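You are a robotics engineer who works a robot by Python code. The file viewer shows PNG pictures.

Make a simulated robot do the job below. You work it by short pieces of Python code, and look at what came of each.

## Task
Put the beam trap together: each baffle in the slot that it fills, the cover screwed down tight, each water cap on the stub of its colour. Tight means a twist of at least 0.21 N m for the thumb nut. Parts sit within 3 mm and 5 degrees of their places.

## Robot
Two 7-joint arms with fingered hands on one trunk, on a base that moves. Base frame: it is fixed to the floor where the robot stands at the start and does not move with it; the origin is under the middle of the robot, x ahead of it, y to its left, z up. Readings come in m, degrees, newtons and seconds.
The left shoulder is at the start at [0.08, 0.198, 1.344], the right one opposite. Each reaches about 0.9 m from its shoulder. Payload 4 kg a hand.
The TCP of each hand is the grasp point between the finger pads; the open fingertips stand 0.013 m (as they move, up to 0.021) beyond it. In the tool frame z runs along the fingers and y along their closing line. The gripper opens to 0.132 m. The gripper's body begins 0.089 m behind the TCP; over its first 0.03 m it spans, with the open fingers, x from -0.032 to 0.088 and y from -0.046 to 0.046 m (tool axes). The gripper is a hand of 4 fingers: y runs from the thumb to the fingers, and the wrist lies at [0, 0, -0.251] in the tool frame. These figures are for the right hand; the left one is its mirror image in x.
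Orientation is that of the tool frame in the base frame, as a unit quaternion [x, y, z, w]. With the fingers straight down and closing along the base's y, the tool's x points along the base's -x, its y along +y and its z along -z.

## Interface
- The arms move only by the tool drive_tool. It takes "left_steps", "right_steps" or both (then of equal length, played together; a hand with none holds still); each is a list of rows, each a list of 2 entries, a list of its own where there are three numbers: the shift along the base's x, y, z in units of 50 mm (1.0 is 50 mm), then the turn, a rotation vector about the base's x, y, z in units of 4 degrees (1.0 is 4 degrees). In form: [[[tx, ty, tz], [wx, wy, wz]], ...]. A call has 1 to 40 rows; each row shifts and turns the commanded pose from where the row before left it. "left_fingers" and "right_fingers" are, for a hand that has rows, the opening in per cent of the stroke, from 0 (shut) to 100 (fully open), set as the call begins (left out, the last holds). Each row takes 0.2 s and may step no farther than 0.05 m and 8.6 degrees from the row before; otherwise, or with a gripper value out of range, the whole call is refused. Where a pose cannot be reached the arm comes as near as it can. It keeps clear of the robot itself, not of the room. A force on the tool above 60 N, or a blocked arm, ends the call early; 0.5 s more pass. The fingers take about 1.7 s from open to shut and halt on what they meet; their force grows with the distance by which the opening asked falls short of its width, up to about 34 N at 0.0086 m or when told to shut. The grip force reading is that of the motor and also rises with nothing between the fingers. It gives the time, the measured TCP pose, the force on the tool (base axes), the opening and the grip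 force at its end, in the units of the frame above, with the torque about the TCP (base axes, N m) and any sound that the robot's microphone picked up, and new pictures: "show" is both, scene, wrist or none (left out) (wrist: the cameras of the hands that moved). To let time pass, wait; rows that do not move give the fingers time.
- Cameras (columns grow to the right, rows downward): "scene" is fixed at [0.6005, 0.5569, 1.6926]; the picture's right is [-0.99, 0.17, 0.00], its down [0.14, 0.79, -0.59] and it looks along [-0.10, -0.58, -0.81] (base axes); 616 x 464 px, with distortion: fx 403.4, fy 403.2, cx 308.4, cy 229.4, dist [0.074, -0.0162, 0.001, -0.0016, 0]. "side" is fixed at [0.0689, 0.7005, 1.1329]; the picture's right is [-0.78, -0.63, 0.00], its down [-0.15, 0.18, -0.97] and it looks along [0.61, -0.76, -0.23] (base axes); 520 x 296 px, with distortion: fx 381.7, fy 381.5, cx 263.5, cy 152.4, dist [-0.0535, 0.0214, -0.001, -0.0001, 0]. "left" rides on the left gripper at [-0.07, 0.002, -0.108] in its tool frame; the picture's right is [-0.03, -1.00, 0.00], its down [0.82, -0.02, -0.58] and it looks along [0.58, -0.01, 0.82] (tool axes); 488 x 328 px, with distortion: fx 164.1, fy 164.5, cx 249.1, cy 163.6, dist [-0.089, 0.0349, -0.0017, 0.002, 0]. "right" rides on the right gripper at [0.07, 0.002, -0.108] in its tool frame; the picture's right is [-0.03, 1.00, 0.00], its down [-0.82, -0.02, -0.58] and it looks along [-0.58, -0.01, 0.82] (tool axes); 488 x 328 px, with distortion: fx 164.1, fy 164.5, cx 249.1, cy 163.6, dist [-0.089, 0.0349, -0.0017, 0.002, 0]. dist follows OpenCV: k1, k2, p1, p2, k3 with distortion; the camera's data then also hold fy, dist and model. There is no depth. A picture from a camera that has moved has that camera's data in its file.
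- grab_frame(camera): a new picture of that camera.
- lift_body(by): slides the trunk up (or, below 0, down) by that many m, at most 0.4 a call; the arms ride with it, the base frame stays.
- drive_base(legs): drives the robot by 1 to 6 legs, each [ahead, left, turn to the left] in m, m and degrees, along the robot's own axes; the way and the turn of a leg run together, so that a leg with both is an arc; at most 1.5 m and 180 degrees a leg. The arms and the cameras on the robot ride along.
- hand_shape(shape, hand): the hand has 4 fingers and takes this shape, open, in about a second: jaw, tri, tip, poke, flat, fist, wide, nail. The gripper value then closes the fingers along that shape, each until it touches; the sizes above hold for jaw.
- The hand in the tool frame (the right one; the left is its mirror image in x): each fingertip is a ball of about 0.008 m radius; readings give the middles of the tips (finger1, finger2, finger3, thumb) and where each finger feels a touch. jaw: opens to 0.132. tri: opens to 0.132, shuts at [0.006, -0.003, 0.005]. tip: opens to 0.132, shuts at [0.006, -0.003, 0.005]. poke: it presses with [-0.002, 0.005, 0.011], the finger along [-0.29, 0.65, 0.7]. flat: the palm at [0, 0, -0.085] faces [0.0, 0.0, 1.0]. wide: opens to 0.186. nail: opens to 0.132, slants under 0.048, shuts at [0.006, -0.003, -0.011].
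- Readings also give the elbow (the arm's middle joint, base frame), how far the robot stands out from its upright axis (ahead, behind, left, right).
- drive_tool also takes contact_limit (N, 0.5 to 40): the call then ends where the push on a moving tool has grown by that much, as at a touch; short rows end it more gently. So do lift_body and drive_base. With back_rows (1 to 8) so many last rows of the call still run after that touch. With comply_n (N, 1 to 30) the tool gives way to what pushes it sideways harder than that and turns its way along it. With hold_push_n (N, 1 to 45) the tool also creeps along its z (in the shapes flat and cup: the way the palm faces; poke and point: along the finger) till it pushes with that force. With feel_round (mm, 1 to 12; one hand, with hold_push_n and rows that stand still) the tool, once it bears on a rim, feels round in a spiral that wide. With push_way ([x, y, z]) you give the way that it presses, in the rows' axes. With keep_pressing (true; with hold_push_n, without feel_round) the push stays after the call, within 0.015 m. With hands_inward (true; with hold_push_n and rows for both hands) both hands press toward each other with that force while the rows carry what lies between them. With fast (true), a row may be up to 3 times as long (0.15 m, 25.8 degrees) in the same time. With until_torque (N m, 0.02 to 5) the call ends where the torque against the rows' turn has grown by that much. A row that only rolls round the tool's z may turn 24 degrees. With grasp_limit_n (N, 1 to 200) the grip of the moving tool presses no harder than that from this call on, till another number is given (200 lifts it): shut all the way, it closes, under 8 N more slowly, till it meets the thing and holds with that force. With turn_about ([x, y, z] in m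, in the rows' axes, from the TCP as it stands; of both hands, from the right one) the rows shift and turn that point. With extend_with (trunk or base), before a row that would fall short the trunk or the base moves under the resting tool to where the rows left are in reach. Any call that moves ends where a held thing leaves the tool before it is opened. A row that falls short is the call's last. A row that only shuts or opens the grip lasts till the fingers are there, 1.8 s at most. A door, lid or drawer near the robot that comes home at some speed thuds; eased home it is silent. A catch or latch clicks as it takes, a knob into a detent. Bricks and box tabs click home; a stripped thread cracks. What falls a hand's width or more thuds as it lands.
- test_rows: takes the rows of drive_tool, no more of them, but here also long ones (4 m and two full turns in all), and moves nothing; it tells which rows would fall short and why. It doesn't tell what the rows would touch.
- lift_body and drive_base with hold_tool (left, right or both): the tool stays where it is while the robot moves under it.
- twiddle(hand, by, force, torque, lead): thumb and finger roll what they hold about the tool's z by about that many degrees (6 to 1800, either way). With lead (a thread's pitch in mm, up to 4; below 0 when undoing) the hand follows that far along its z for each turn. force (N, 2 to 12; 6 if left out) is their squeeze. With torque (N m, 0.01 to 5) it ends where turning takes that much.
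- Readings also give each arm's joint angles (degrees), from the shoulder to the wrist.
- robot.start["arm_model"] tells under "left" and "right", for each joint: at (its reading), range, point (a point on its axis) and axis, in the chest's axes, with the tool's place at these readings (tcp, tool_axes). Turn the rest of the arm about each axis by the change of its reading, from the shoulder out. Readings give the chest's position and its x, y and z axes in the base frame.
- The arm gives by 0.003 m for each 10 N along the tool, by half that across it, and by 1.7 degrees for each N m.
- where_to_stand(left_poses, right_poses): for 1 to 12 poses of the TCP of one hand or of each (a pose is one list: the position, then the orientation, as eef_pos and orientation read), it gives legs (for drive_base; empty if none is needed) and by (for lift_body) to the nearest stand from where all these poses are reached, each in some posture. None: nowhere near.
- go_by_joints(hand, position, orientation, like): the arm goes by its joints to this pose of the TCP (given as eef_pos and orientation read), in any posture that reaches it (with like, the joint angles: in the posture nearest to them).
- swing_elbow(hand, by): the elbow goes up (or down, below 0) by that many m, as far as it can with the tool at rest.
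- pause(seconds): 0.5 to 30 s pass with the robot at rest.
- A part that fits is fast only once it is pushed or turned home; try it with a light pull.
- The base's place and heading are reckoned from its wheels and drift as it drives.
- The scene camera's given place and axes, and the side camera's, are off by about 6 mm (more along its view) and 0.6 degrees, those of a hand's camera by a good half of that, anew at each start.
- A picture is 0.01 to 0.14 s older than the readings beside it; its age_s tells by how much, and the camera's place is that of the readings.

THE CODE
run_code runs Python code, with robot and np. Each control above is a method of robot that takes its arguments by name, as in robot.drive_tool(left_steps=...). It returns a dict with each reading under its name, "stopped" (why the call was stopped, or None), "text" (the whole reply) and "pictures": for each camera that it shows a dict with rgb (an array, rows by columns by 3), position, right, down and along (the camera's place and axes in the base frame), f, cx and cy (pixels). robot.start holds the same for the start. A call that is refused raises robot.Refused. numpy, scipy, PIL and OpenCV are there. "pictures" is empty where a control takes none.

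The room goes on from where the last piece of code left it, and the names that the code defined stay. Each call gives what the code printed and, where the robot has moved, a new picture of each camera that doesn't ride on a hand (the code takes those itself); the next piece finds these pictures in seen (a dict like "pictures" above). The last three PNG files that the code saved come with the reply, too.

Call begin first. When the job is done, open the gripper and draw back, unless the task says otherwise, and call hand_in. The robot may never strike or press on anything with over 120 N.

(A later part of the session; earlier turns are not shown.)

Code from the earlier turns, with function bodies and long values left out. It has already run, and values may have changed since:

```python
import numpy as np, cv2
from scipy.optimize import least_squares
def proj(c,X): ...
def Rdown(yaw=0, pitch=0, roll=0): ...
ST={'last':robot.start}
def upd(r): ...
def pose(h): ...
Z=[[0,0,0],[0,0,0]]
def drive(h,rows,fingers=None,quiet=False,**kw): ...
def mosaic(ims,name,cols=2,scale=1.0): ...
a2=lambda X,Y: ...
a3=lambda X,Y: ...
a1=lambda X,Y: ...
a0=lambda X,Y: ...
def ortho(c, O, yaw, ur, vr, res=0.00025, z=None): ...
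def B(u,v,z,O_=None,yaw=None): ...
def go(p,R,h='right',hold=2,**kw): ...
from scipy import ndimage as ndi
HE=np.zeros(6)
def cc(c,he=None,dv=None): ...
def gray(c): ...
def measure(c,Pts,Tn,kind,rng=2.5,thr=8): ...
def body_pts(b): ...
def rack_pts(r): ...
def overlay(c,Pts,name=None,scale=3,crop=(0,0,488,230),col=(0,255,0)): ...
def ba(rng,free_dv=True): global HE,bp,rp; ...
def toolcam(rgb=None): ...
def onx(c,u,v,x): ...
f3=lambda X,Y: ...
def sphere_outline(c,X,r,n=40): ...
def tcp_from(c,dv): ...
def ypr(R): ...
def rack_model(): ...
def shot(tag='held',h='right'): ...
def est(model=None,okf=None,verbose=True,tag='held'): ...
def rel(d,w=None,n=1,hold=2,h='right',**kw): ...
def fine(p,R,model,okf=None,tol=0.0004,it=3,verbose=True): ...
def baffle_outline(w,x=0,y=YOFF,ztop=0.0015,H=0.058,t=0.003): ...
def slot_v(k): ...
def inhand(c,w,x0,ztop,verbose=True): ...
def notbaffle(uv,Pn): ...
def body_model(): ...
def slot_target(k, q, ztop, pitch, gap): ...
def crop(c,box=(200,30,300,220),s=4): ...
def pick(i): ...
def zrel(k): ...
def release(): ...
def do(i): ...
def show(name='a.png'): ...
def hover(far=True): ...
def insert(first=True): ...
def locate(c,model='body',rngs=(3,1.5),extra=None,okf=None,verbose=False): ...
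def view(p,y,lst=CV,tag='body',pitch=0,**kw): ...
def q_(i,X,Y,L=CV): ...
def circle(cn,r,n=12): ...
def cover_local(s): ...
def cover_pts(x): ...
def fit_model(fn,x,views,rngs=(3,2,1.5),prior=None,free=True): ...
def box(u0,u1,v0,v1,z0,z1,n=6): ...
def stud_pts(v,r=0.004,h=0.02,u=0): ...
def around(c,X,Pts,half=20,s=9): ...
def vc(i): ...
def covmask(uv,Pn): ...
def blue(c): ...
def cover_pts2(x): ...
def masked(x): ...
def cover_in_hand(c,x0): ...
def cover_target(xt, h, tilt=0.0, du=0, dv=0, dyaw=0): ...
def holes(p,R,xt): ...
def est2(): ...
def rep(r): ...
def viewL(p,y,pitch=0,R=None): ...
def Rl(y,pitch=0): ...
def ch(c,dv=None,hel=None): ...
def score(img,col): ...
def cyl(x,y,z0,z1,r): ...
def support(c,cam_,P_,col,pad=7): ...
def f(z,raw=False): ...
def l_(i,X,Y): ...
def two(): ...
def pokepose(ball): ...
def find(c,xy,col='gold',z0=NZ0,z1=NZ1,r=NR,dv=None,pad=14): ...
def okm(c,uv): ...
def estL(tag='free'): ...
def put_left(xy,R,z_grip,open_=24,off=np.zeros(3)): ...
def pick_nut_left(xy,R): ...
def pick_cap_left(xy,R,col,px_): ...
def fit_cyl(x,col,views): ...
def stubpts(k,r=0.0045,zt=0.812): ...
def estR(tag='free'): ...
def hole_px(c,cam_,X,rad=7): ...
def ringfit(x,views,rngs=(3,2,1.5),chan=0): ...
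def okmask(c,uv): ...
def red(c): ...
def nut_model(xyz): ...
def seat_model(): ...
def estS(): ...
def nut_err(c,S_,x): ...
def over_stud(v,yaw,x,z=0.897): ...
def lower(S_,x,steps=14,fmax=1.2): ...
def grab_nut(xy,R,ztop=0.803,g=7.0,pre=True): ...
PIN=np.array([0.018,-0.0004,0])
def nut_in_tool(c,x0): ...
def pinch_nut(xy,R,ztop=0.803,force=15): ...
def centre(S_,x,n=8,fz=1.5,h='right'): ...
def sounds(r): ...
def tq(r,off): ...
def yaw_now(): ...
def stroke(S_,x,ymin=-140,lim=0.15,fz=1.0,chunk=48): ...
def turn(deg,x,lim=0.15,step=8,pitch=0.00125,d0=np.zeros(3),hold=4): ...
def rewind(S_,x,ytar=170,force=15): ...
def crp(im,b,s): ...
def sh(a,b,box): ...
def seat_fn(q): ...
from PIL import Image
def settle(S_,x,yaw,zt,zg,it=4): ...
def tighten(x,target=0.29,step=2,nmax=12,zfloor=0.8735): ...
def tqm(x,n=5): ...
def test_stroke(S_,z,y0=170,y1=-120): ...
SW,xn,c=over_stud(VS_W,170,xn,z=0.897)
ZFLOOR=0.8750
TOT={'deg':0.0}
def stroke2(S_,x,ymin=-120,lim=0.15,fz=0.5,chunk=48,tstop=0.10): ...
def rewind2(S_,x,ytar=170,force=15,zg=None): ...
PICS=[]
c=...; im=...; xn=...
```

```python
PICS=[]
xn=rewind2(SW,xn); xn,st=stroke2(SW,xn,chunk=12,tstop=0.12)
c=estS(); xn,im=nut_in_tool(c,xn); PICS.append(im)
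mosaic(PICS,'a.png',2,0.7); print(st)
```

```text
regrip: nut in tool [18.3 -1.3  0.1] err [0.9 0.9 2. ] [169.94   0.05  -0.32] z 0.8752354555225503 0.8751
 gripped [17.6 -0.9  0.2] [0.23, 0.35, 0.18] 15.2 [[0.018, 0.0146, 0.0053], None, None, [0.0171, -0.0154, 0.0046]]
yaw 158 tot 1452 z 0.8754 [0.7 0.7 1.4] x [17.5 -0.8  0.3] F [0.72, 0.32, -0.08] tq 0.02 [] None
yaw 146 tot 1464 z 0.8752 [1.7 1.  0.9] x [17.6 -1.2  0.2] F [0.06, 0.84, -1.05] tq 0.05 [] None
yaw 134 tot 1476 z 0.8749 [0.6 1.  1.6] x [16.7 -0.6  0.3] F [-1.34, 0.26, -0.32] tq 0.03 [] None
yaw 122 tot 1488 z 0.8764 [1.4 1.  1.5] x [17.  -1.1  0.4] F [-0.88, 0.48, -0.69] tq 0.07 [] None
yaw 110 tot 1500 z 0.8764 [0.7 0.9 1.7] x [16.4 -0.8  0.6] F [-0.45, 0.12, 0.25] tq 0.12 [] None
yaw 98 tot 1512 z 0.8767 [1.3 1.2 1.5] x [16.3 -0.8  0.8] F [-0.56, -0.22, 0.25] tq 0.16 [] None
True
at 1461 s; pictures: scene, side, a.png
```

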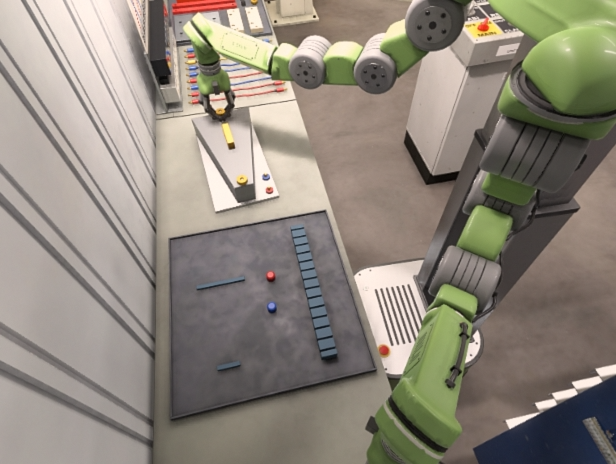

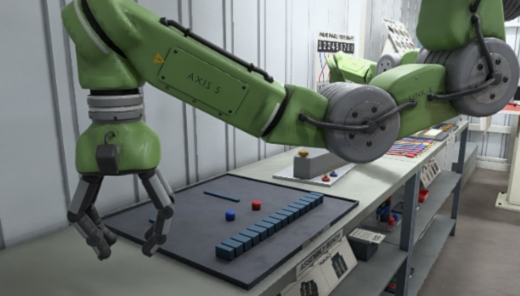

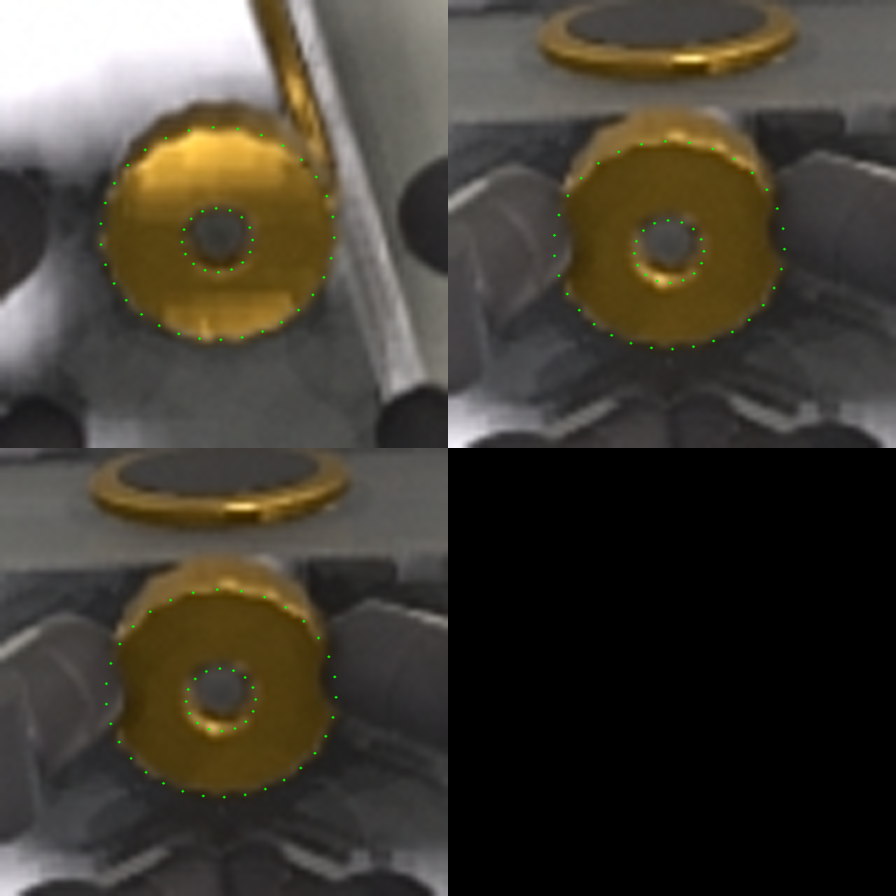

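```python
PICS=[]
TOT['deg']=1512
xn=rewind2(SW,xn,ytar=118,force=26,zg=0.8757)
print(ST['last']['right_fingertips']); tqm(xn,2)
o=tighten(xn,0.20,4,8)
c=estS(); xn,im=nut_in_tool(c,xn); PICS.append(im); print(np.round(xn*1e3,1),nut_err(c,SW,xn)); mosaic(PICS,'a.png',2,0.7)
```

```text
regrip: nut in tool [17.9 -0.7  0.1] err [1.  0.8 1.9] [117.7   -0.25  -0.04] z 0.8750906902399173 0.8757
 gripped [16.9 -0.7  0.3] [0.12, 0.16, 0.26] 26.1 [[0.0193, 0.0153, 0.005], None, None, [0.0175, -0.0148, 0.0049]]
[[0.0185, 0.02, 0.0054], [-0.0178, 0.0042, 0.0037], [-0.0176, -0.0053, 0.0038], [0.0186, -0.0193, 0.0053]]
tq [-0.06  -0.035] mean -0.048 [0.75, 0.48, 0.11] [0.03, 0.0, -0.02]
yaw 114.2 tq 0.172 M [-0.01, 0.02, 0.18] F [0.03, 0.96, -0.3] z 0.8747 gf 26.0 tips [0.0185, 0.0193, 0.0048] [0.0186, -0.0193, 0.0053] [] None
yaw 110.2 tq 0.182 M [0.05, -0.01, 0.16] F [-1.58, 0.36, 0.1] z 0.8746 gf 25.7 tips [0.0174, 0.0208, 0.0052] [0.0186, -0.0193, 0.0053] [] None
yaw 106.1 tq 0.187 M [0.02, 0.01, 0.16] F [-1.48, -0.56, 0.23] z 0.8748 gf 26.1 tips [0.0174, 0.0208, 0.0052] [0.0186, -0.0193, 0.0053] [] None
yaw 102.3 tq 0.227 M [0.01, 0.02, 0.2] F [-1.43, -0.87, -0.24] z 0.8733 gf 25.6 tips [0.0174, 0.0208, 0.0052] [0.0186, -0.0193, 0.0053] [] None
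[17.2 -0.4  0.4] [0.7 0.9 1. ]
at 1482 s; pictures: scene, side, a.png
```

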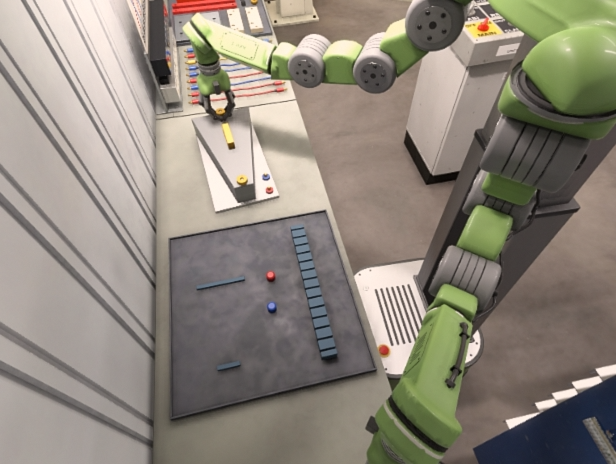

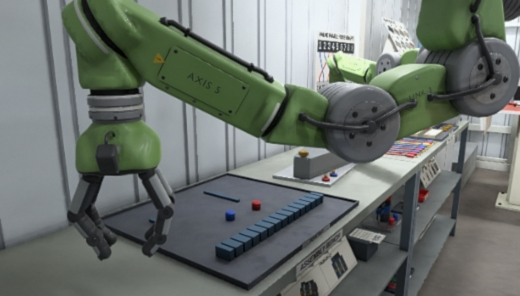

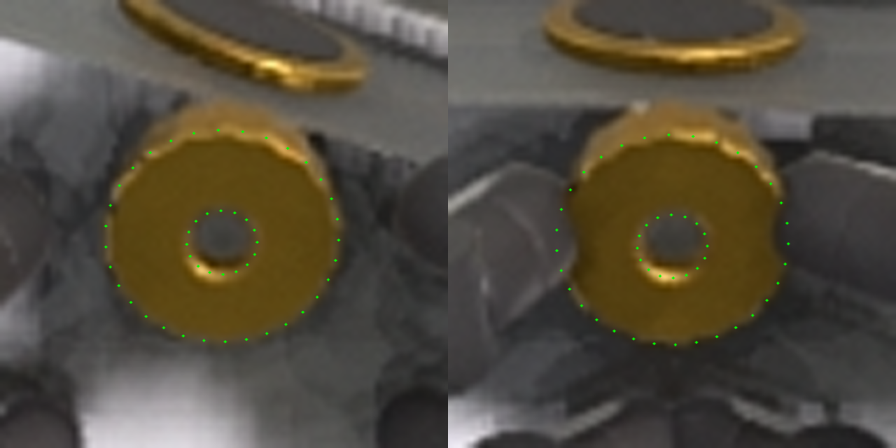

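```python
r=rel([0,0,0.0004],hold=4,quiet=True); print(r['right_mean force'],r['right_eef_pos'])
for k in range(4):
    o=tighten(xn,0.28,4,6); T=tqm(xn,4)
    if T>=0.28 or ST['last']['stopped'] or np.abs(ST['last']['right_mean force']).max()>5: break
c=estS(); xn,im=nut_in_tool(c,xn); print(np.round(xn*1e3,1),nut_err(c,SW,xn),ST['last'].get('right_touch')); Image.fromarray(im).save('b.png')
```

```text
[-1.89, -1.41, -1.62] [0.7166, -0.5303, 0.8736]
yaw 98.2 tq 0.235 M [0.09, 0.02, 0.23] F [-0.51, 1.19, -2.56] z 0.8751 gf 26.1 tips [0.0174, 0.0208, 0.0052] [0.0194, -0.0193, 0.0044] [] None
yaw 94.2 tq 0.220 M [0.1, 0.05, 0.2] F [-1.21, 0.67, -3.02] z 0.8752 gf 26.1 tips [0.0174, 0.0208, 0.0052] [0.0194, -0.0193, 0.0044] [] None
yaw 90.7 tq 0.295 M [0.08, 0.0, 0.27] F [-1.53, 1.52, -1.36] z 0.8737 gf 25.8 tips [0.0174, 0.0208, 0.0052] [0.0194, -0.0193, 0.0044] [] None
tq [0.274 0.27  0.253 0.262] mean 0.265 [-1.33, 1.87, -1.34] [0.09, -0.02, 0.24]
yaw 86.6 tq 0.267 M [0.04, 0.04, 0.28] F [0.78, 0.54, -0.64] z 0.8740 gf 25.9 tips [0.0182, 0.0186, 0.0048] [0.0194, -0.0193, 0.0044] [] None
yaw 82.1 tq 0.085 M [0.03, -0.05, 0.08] F [-0.5, -1.99, -1.76] z 0.8747 gf 25.9 tips [0.0182, 0.0186, 0.0048] [0.0199, -0.0189, 0.0034] [] None
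yaw 78.1 tq 0.195 M [0.03, -0.01, 0.17] F [-2.26, -4.3, -1.14] z 0.8745 gf 26.1 tips [0.0182, 0.0186, 0.0048] [0.0185, -0.0172, 0.0044] [] None
yaw 74.4 tq 0.268 M [0.01, -0.06, 0.26] F [-1.63, -4.55, -0.65] z 0.8749 gf 26.4 tips [0.0182, 0.0186, 0.0048] [0.0185, -0.0172, 0.0044] [] None
yaw 70.2 tq 0.056 M [0.0, -0.05, 0.04] F [-3.48, -7.44, 0.08] z 0.8756 gf 26.0 tips [0.0181, 0.0169, 0.0047] [0.0196, -0.0171, 0.0038] [] None
tq [0.104 0.105 0.085 0.107] mean 0.1 [-3.54, -7.41, 0.21] [-0.03, -0.06, 0.09]
[16.4 -0.8  0.4] [ 0.1 -2.9  1.5] [[0.0169, 0.0143, 0.0048], None, None, [0.0178, -0.0129, 0.0038]]
at 1506 s; pictures: scene, side, b.png
```

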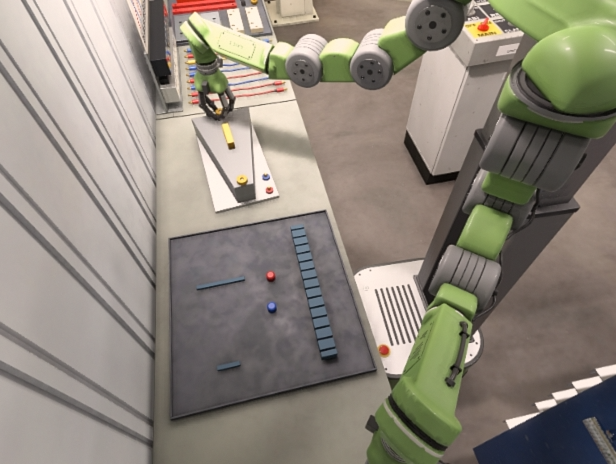

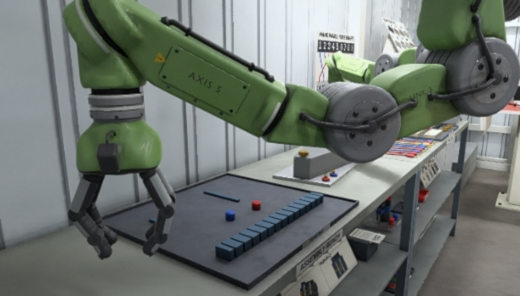

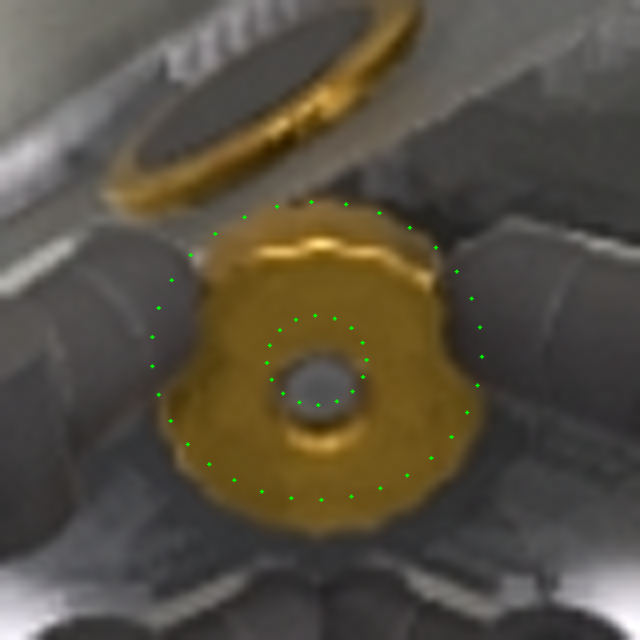

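```python
r=drive('right',[Z]*10,fingers=36); print(r['right_mean force'],r.get('right_touch')); print([l for l in r['text'].split('\n') if not l.startswith(('left','right'))])
c=estS(); xn,im=nut_in_tool(c,c['R'].inv().apply(np.r_[SW[:2]+[0.0006,0.0007],0.8745]-c['p'])); print(np.round(xn*1e3,1),nut_err(c,SW,xn),c['pv']-c['pr'])
PICS=[im]
xn=rewind2(SW,xn,ytar=118,force=33,zg=0.8757)
print(ST['last']['right_fingertips']); tqm(xn,3)
c=estS(); xn,im=nut_in_tool(c,xn); PICS.append(im); mosaic(PICS,'a.png',3,0.7)
```

```text
t=1511.3 right p=[ 0.7232 -0.5368  0.8738] ypr=[70.2 -0.1 -0.1] F=[-0.3, 0.0, 0.3] M=[-0.01, 0.0, -0.02] gap=0.0467 gf=0.0 stop=None
[-0.38, -0.19, -0.22] None
['t: 1511.3', 'trunk travel left (down, up): [-0.685, 0.155]', 'robot x, y, heading: [0.1302, -0.0399, -0.2]', 'stands out: [0.662, 0.275, 0.577, 0.59]', 'chest position: [0.1366, -0.04, 1.2751]', 'chest axes: [[1.0, 0.0015, -0.0023], [-0.0015, 1.0, 0.0002], [0.0023, -0.0002, 1.0]]', 'stops so far: 2, the hardest at 88 N']
[12.7  0.1 -1.4] [0.2 0.1 1.3] [ 0.0004 -0.0001 -0.0003]
 regrip: nut in tool [17.5 -0.5  0.3] err [0.7 0.5 1.7] [117.8    0.1    0.01] z 0.8751933944290773 0.8759
 gripped [16.2  0.2  0.3] [1.37, -0.46, 0.08] 33.0 [[0.017, 0.0169, 0.0039], None, None, [0.0177, -0.0142, 0.0047]]
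[[0.0186, 0.0196, 0.0046], [-0.0179, 0.0048, 0.0023], [-0.0182, -0.0043, 0.0032], [0.0188, -0.0183, 0.004]]
tq [0.118 0.117 0.097] mean 0.11 [3.66, -2.62, 0.16] [0.02, -0.01, 0.13]
at 1524 s; pictures: scene, side, a.png
```

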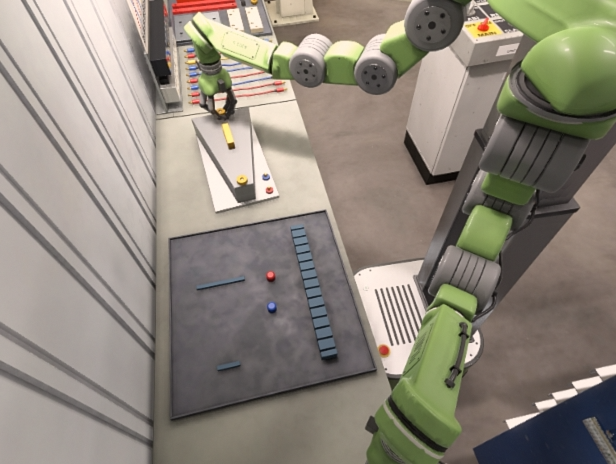

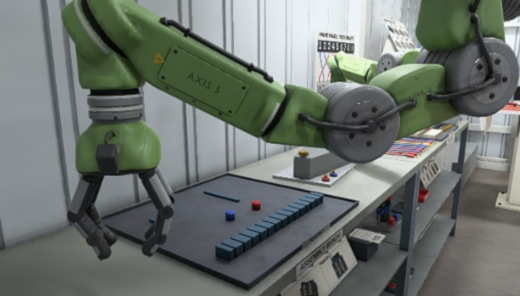

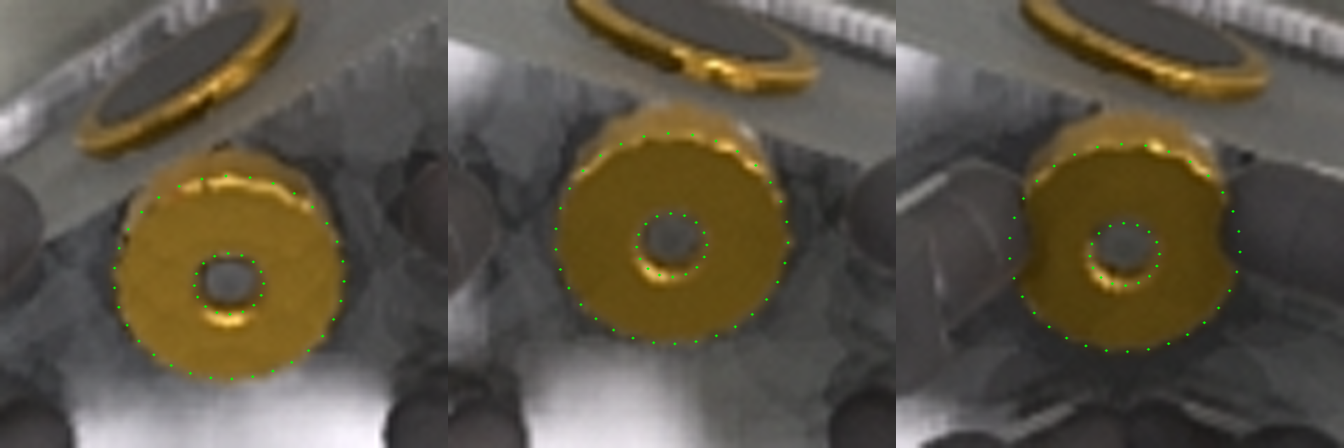

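```python
def tighten2(x,target=0.30,step=1.5,nmax=8):
    prev=-1
    for j in range(nmax):
        r=turn(step,x,lim=0.4,step=step,pitch=0,hold=5)
        p,R=pose('right'); T=tq(r,R.apply([x[0],x[1],0]))
        print(f"yaw {yaw_now():.1f} tq {T:.3f} M {r['right_moment']} F {r.get('right_mean force')} z {p[2]:.4f} touch {r.get('right_touch')}",sounds(r),r['stopped'])
        if r['stopped'] or T>=target or np.abs(r['right_mean force']).max()>7 or T<prev-0.08: break
        prev=T
tighten2(xn); T=tqm(xn,4)
c=estS(); xn,im=nut_in_tool(c,xn); print(np.round(xn*1e3,1),nut_err(c,SW,xn)); Image.fromarray(im).save('b.png')
```

```text
yaw 116.5 tq 0.169 M [-0.01, 0.01, 0.2] F [2.92, -1.58, -0.05] z 0.8740 touch [[0.0169, 0.0163, 0.0039], None, None, [0.0179, -0.0147, 0.004]] [] None
yaw 114.9 tq 0.091 M [0.0, 0.0, 0.12] F [2.39, -0.83, 0.0] z 0.8741 touch [[0.0177, 0.0167, 0.0045], None, None, [0.0176, -0.0141, 0.0045]] [] None
yaw 113.6 tq 0.123 M [-0.01, 0.02, 0.16] F [2.5, 0.06, -0.21] z 0.8741 touch [[0.0191, 0.0161, 0.0037], None, None, [0.0174, -0.0132, 0.0038]] [] None
yaw 112.2 tq 0.178 M [0.01, -0.01, 0.23] F [3.64, -0.43, -0.07] z 0.8743 touch [[0.0183, 0.0156, 0.0037], None, None, [0.0182, -0.0141, 0.0041]] [] None
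yaw 110.8 tq 0.230 M [-0.02, 0.01, 0.28] F [3.39, -0.18, -0.02] z 0.8743 touch [[0.0182, 0.016, 0.0042], None, None, [0.0185, -0.0137, 0.004]] [] None
yaw 109.5 tq 0.290 M [0.04, 0.0, 0.34] F [3.34, -0.06, -0.34] z 0.8747 touch [[0.0191, 0.015, 0.0034], None, None, [0.0185, -0.0139, 0.0043]] [] None
yaw 107.7 tq 0.287 M [0.0, 0.02, 0.34] F [3.4, 0.16, -0.03] z 0.8747 touch [[0.0183, 0.0147, 0.0036], None, None, [0.018, -0.0142, 0.0036]] [] None
yaw 106.4 tq 0.343 M [0.01, 0.01, 0.39] F [3.04, 0.13, 0.06] z 0.8747 touch [[0.0186, 0.0153, 0.0045], None, None, [0.0185, -0.0144, 0.004]] [] None
tq [0.297 0.305 0.288 0.322] mean 0.303 [3.06, 0.19, -0.01] [0.05, -0.03, 0.37]
[16.4  0.2  0.6] [-0.3  1.1  1.5]
at 1539 s; pictures: scene, side, b.png
```

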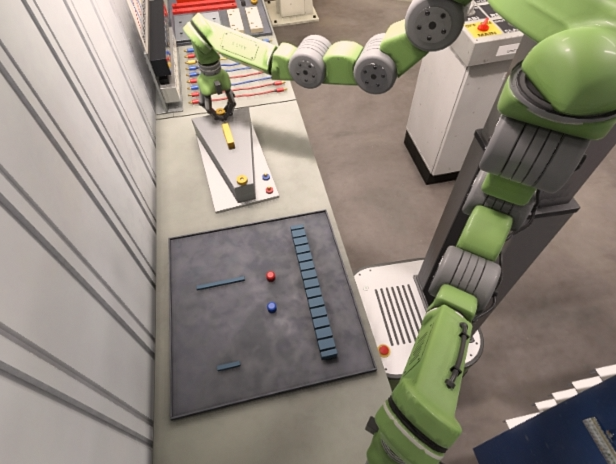

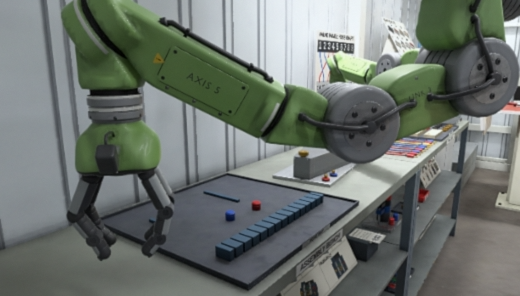

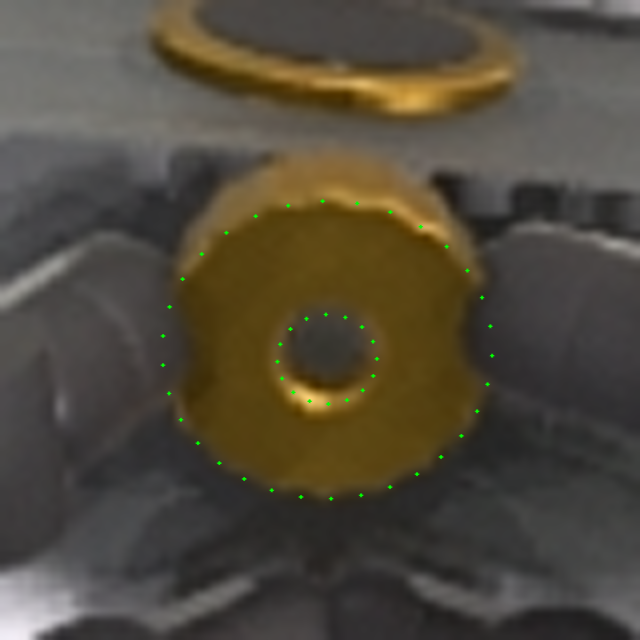

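```python
r=drive('right',[Z]*10,fingers=36); print(r['right_mean force'],r.get('right_touch'),sounds(r))
r=rel([0,0,0.055],n=6,hold=2,contact_limit=5)
SV=[]
go([0.66,-0.42,0.935],Rdown(10),hold=0,fingers=70,quiet=True)
print(B(0,0,0))
for p,y in [([0.62,-0.29,0.90],9),([0.60,-0.29,0.875],9),([0.575,-0.29,0.86],9),([0.575,-0.25,0.885],-35),([0.57,-0.335,0.885],50)]:
    pp,_=pose('right')
    c=view(p,y,SV,contact_limit=5)
    print(ST['last']['stopped'],np.round(c['tp'],3))
    if ST['last']['stopped']: break
    if len(SV)==1: break
mosaic([overlay(ch(c),np.vstack([circle([0.601,-0.260,0.799],0.012)[0],circle([0.606,-0.315,0.799],0.012)[0]]),None,3,(0,0,488,328)) for c in SV],'a.png',1)
```

```text
t=1542.1 right p=[ 0.7138 -0.5307  0.8748] ypr=[105.7   0.    0.2] F=[0.6, 0.0, 0.3] M=[-0.01, 0.01, -0.02] gap=0.0483 gf=0.1 stop=None
[0.39, 0.27, -0.02] None []
t=1544.9 right p=[ 0.715  -0.533   0.9297] ypr=[105.7  -0.1   0.1] F=[0.1, 0.4, -0.1] M=[0.04, 0.01, -0.02] gap=0.0483 gf=0.1 stop=None
[ 0.6697 -0.2344  0.    ]
None [ 0.619 -0.29   0.901]
at 1555 s; pictures: scene, side, a.png
```

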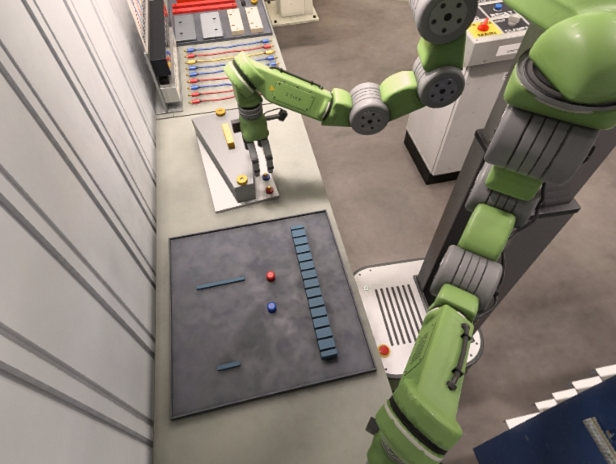

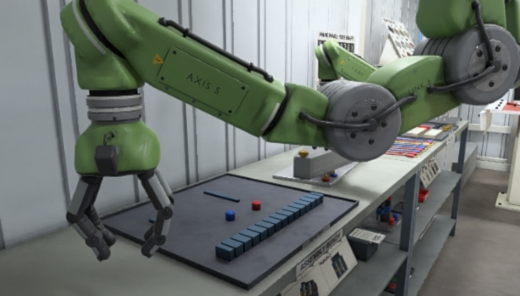

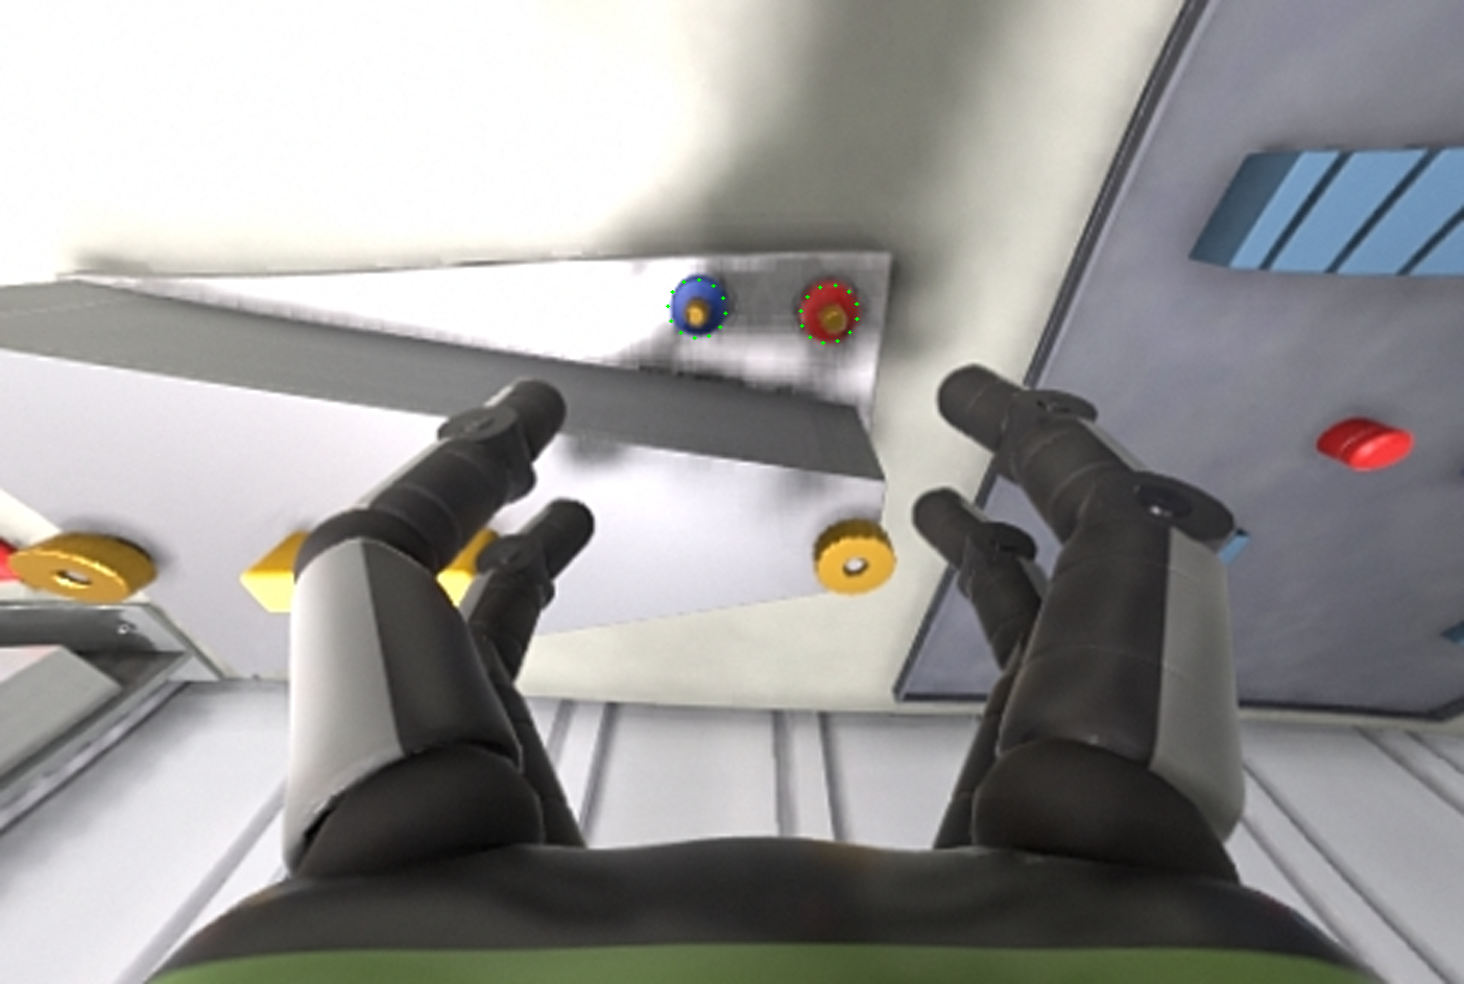

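```python
for p,y in [([0.575,-0.29,0.885],0),([0.57,-0.265,0.85],0),([0.57,-0.32,0.85],0),([0.57,-0.32,0.885],0),([0.585,-0.31,0.885],50),([0.585,-0.265,0.885],-50),([0.60,-0.28,0.89],-100)]:
    c=view(p,y,SV,contact_limit=5,fingers=60)
    print(ST['last']['stopped'],np.round(c['tp'],3))
    if ST['last']['stopped']: break
R0=np.array([0.601,-0.260,0.805]); B0=np.array([0.606,-0.315,0.805])
ims=[]
for c in SV:
    for X in (R0,B0): ims.append(around(ch(c),X,np.zeros((1,3))+5,half=20,s=8))
mosaic(ims,'a.png',6)
```

```text
None [ 0.575 -0.292  0.886]
None [ 0.568 -0.265  0.848]
None [ 0.571 -0.319  0.849]
None [ 0.571 -0.322  0.885]
None [ 0.584 -0.309  0.885]
None [ 0.585 -0.266  0.887]
None [ 0.6  -0.28  0.89]
at 1576 s; pictures: scene, side, a.png
```

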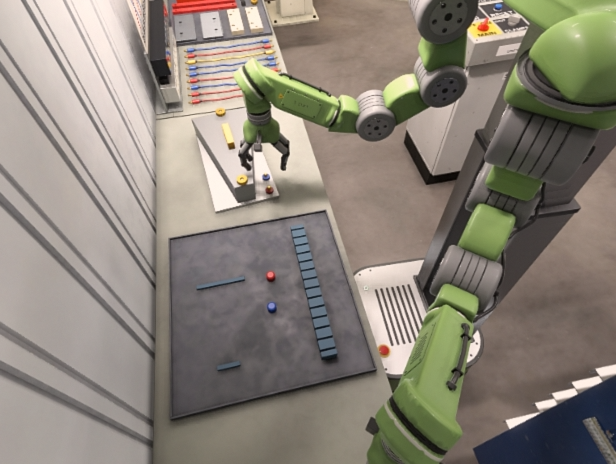

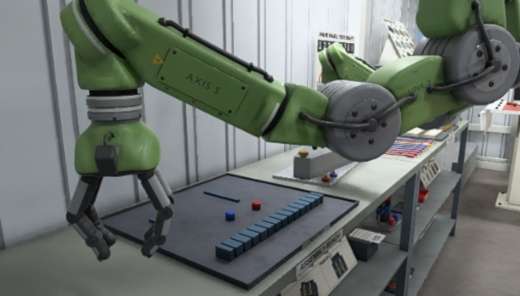

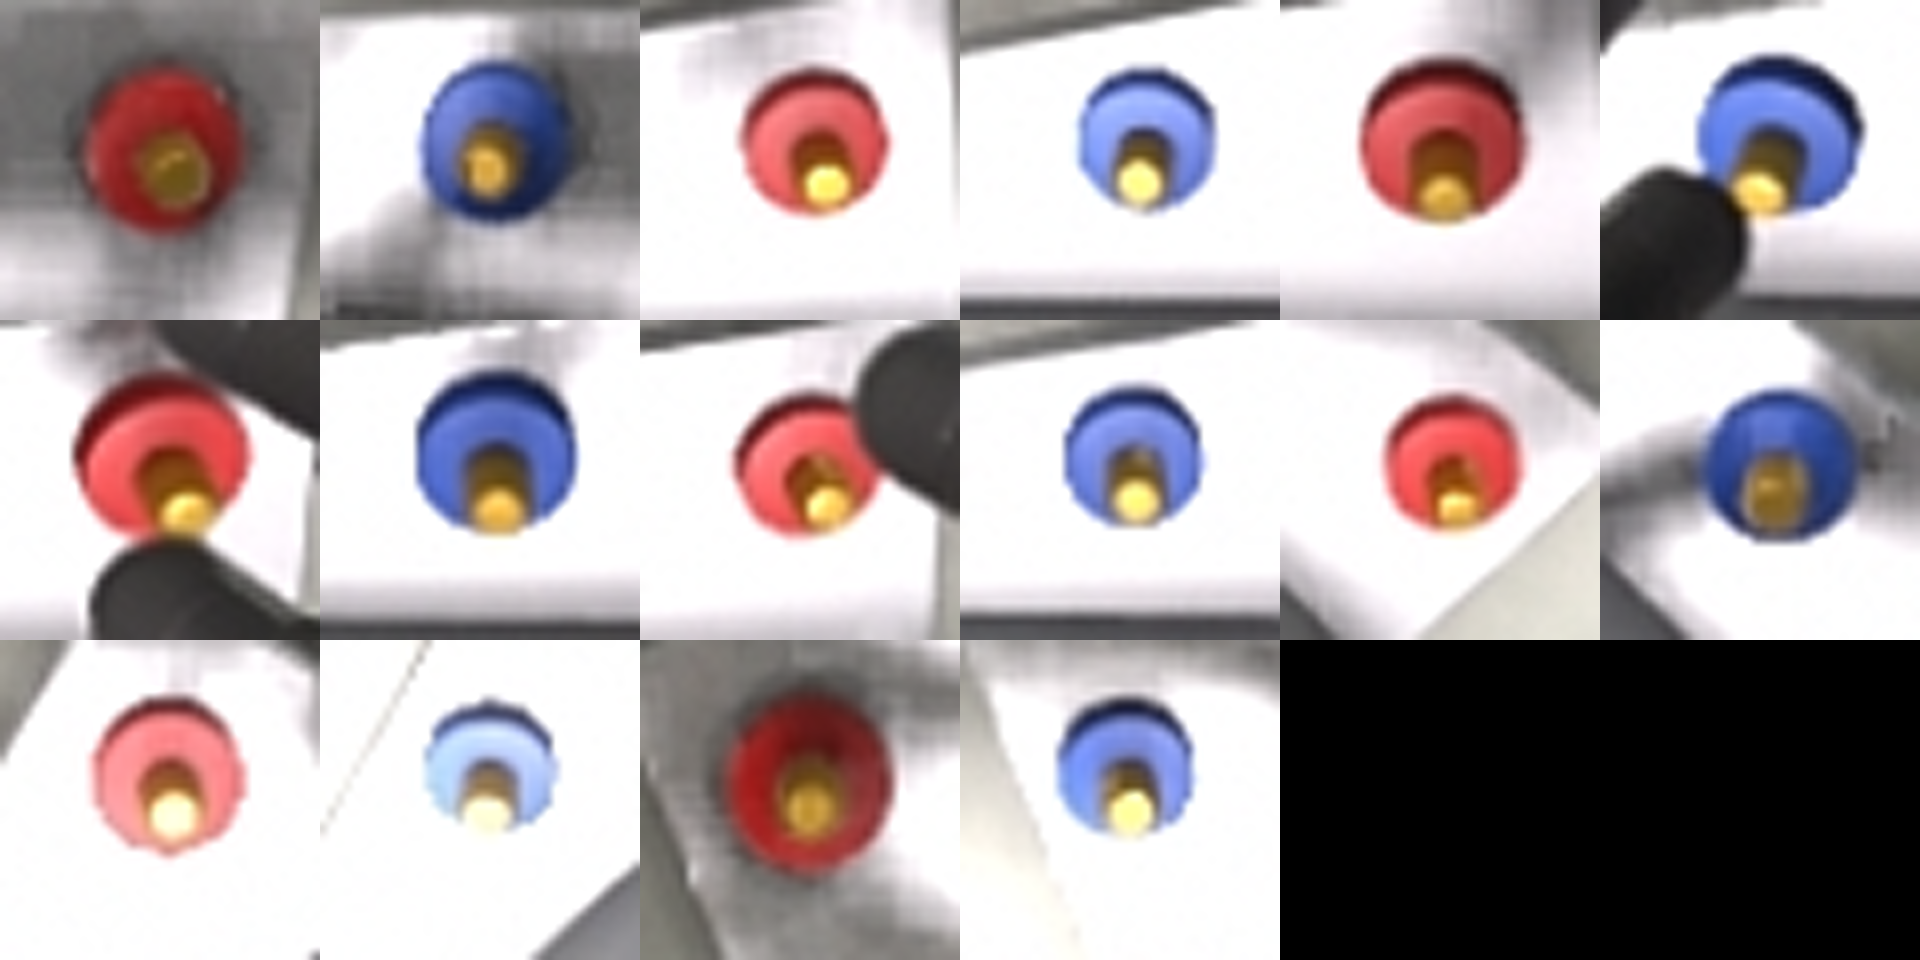

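```python
def sil(x,cp,n=40):
    th=np.linspace(0,2*np.pi,n,endpoint=False); e=np.c_[np.cos(th),np.sin(th)]; v=cp[:2]-x[:2]
    near=e@v>x[4]
    P_=np.c_[x[:2]+x[4]*e,np.where(near,x[2],x[3])]; return P_,np.c_[-e[:,1],e[:,0],0*th],np.zeros(n,int),near
def minch(c):
    d=dict(c); d['g']=c['rgb'].min(2).astype(float); return d
def disc_meas(k,x,rng,ztop=0.812):
    P_,T_,K,near=sil(x,k['position']); ok,m,n=measure(k,P_,T_,K,rng)
    uv=proj(k,P_); cen=proj(k,np.r_[x[:2],x[3]])[0]; s=np.sign(((uv-cen)*n).sum(1))[:,None]
    out=m+n*s*2; ins=m-n*s*1.5; g=k['g']; vo=ndi.map_coordinates(g,[out[:,1],out[:,0]],order=1); vi=ndi.map_coordinates(g,[ins[:,1],ins[:,0]],order=1)
    top=proj(k,np.r_[x[:2],ztop])[0]; rp_=np.linalg.norm(proj(k,np.r_[x[0]+0.0055,x[1],ztop])[0]-top)
    ok&=(vo>vi+25)&(vo>70)&(np.linalg.norm(uv-top,axis=1)>rp_+1)
    return ok,m,n,near
def fit_discs(X,views,rngs=(3,2,1.5)):
    X=np.array(X,float); dvs=np.zeros((len(views),6)); sig=np.array([6e-4,6e-4,4e-4]+[np.radians(.06)]*3)
    z=np.r_[X[0,:2],X[1,:2],X[0,2:],dvs.ravel()]
    un=lambda z:[np.r_[z[0:2],z[4:7]],np.r_[z[2:4],z[4:7]]]
    for rng in rngs:
        M=[[disc_meas(cc(minch(c),HE,z[7+6*k:13+6*k]),x,rng) for x in un(z)] for k,c in enumerate(views)]
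        def f(z,raw=False):
            res=[]
            for k,c in enumerate(views):
                kk=cc(c,HE,z[7+6*k:13+6*k])
                for x,(ok,m,n,near) in zip(un(z),M[k]):
                    P_=sil(x,kk['position'])[0]; P_[:,2]=np.where(near,x[2],x[3]); e=((proj(kk,P_[ok])-m[ok])*n[ok]).sum(1) if ok.any() else np.zeros(0)
                    res.append(e if raw else np.sign(e)*np.sqrt(np.log1p((e/.3)**2))*.6)
            if raw: return res
            return np.r_[np.concatenate(res),(z[7:].reshape(-1,6)/sig).ravel()]
        z=least_squares(f,z,x_scale=1e-3,max_nfev=25).x
    print([(len(e),round(float(np.median(np.abs(e))),2)) for e in f(z,True) if len(e)])
    return un(z),z[7:].reshape(-1,6)
(DR,DB),dvs=fit_discs([[0.601,-0.260,0.794,0.799,0.0115],[0.606,-0.315,0.794,0.799,0.0115]],SV)
print(DR,DB); print(np.round(dvs[:,:3]*1e3,1))
ims=[]
for c,dv in zip(SV,dvs):
    for X in (DR,DB):
        k=ch(c,dv); ims.append(around(k,np.r_[X[:2],0.803],np.vstack([sil(X,k['position'],24)[0],circle([X[0],X[1],0.812],0.0042)[0]]),half=16,s=10))
mosaic(ims,'a.png',6)
```

```text
[(25, 0.26), (38, 0.14), (33, 0.11), (33, 0.13), (33, 0.12), (31, 0.13), (28, 0.13), (33, 0.11), (25, 0.02), (34, 0.12), (32, 0.02), (33, 0.1), (35, 0.12), (32, 0.25), (35, 0.24), (32, 0.13)]
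[ 0.6011 -0.2587  0.7934  0.7999  0.0116] [ 0.6055 -0.3136  0.7934  0.7999  0.0116]
[[ 0.4  0.6 -0. ]
 [ 0.3 -0.6  0.1]
 [-0.3  1.2 -0.4]
 [-0.2 -0.  -0.1]
 [-0.  -0.3 -0.1]
 [ 0.  -0.1  0. ]
 [ 0.4 -0.   0.1]
 [-0.6 -0.6  0.2]]
at 1576 s; pictures: a.png
```

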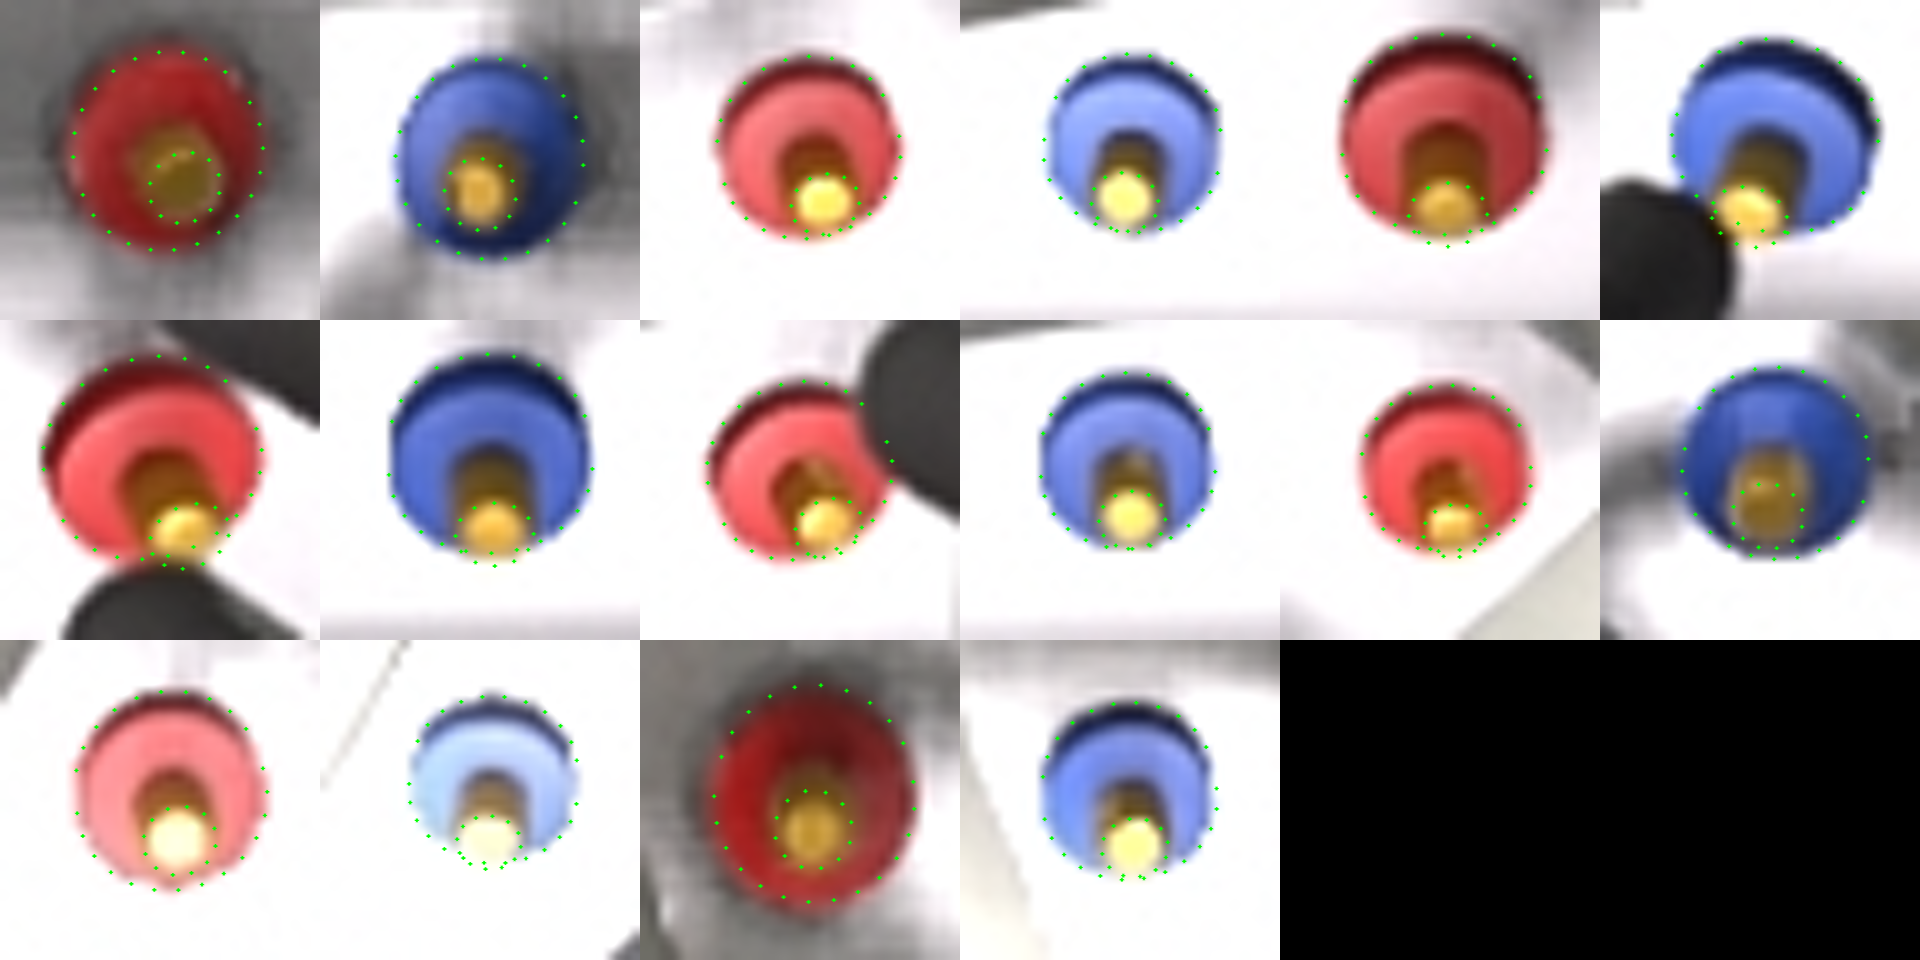

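```python
Pn=seat_model()[0]; near_edge=Pn[(Pn[:,0]<0.66)&(Pn[:,1]>-0.36)&(Pn[:,1]<-0.24)]; print(np.round(near_edge,4))
CY=-2.4
p,R0_=pose('right'); go([0.58,-0.27,0.91],Rdown(CY),hold=0,quiet=True)
CV3=[]
for p,y in [([0.60,0.03,0.88],CY),([0.61,0.075,0.86],40),([0.61,0.075,0.86],-45),([0.60,0.115,0.84],CY),([0.60,0.03,0.84],CY)]:
    c=view(p,y,CV3,fingers=50); print(ST['last']['stopped'],np.round(c['tp'],3))
CAP={'red':np.array([0.628,0.0307,0.787,0.804,0.0107]),'blue':np.array([0.6343,0.1153,0.787,0.804,0.0107])}
ims=[]
for col in CAP:
    for c in CV3: ims.append(around(ch(c),np.r_[CAP[col][:2],0.796],sil(CAP[col],ch(c)['position'],24)[0],half=19,s=10))
mosaic(ims,'a.png',5)
```

```text
[[ 0.6378 -0.3562  0.8587]
 [ 0.6384 -0.3419  0.8587]
 [ 0.639  -0.3276  0.8587]
 [ 0.6396 -0.3133  0.8587]
 [ 0.6402 -0.299   0.8587]
 [ 0.6407 -0.2847  0.8587]
 [ 0.6413 -0.2704  0.8587]
 [ 0.6419 -0.2561  0.8587]
 [ 0.6425 -0.2418  0.8587]]
None [0.6   0.03  0.879]
None [0.611 0.074 0.861]
None [0.61  0.076 0.859]
None [0.599 0.116 0.839]
None [0.599 0.028 0.842]
at 1592 s; pictures: scene, side, a.png
```

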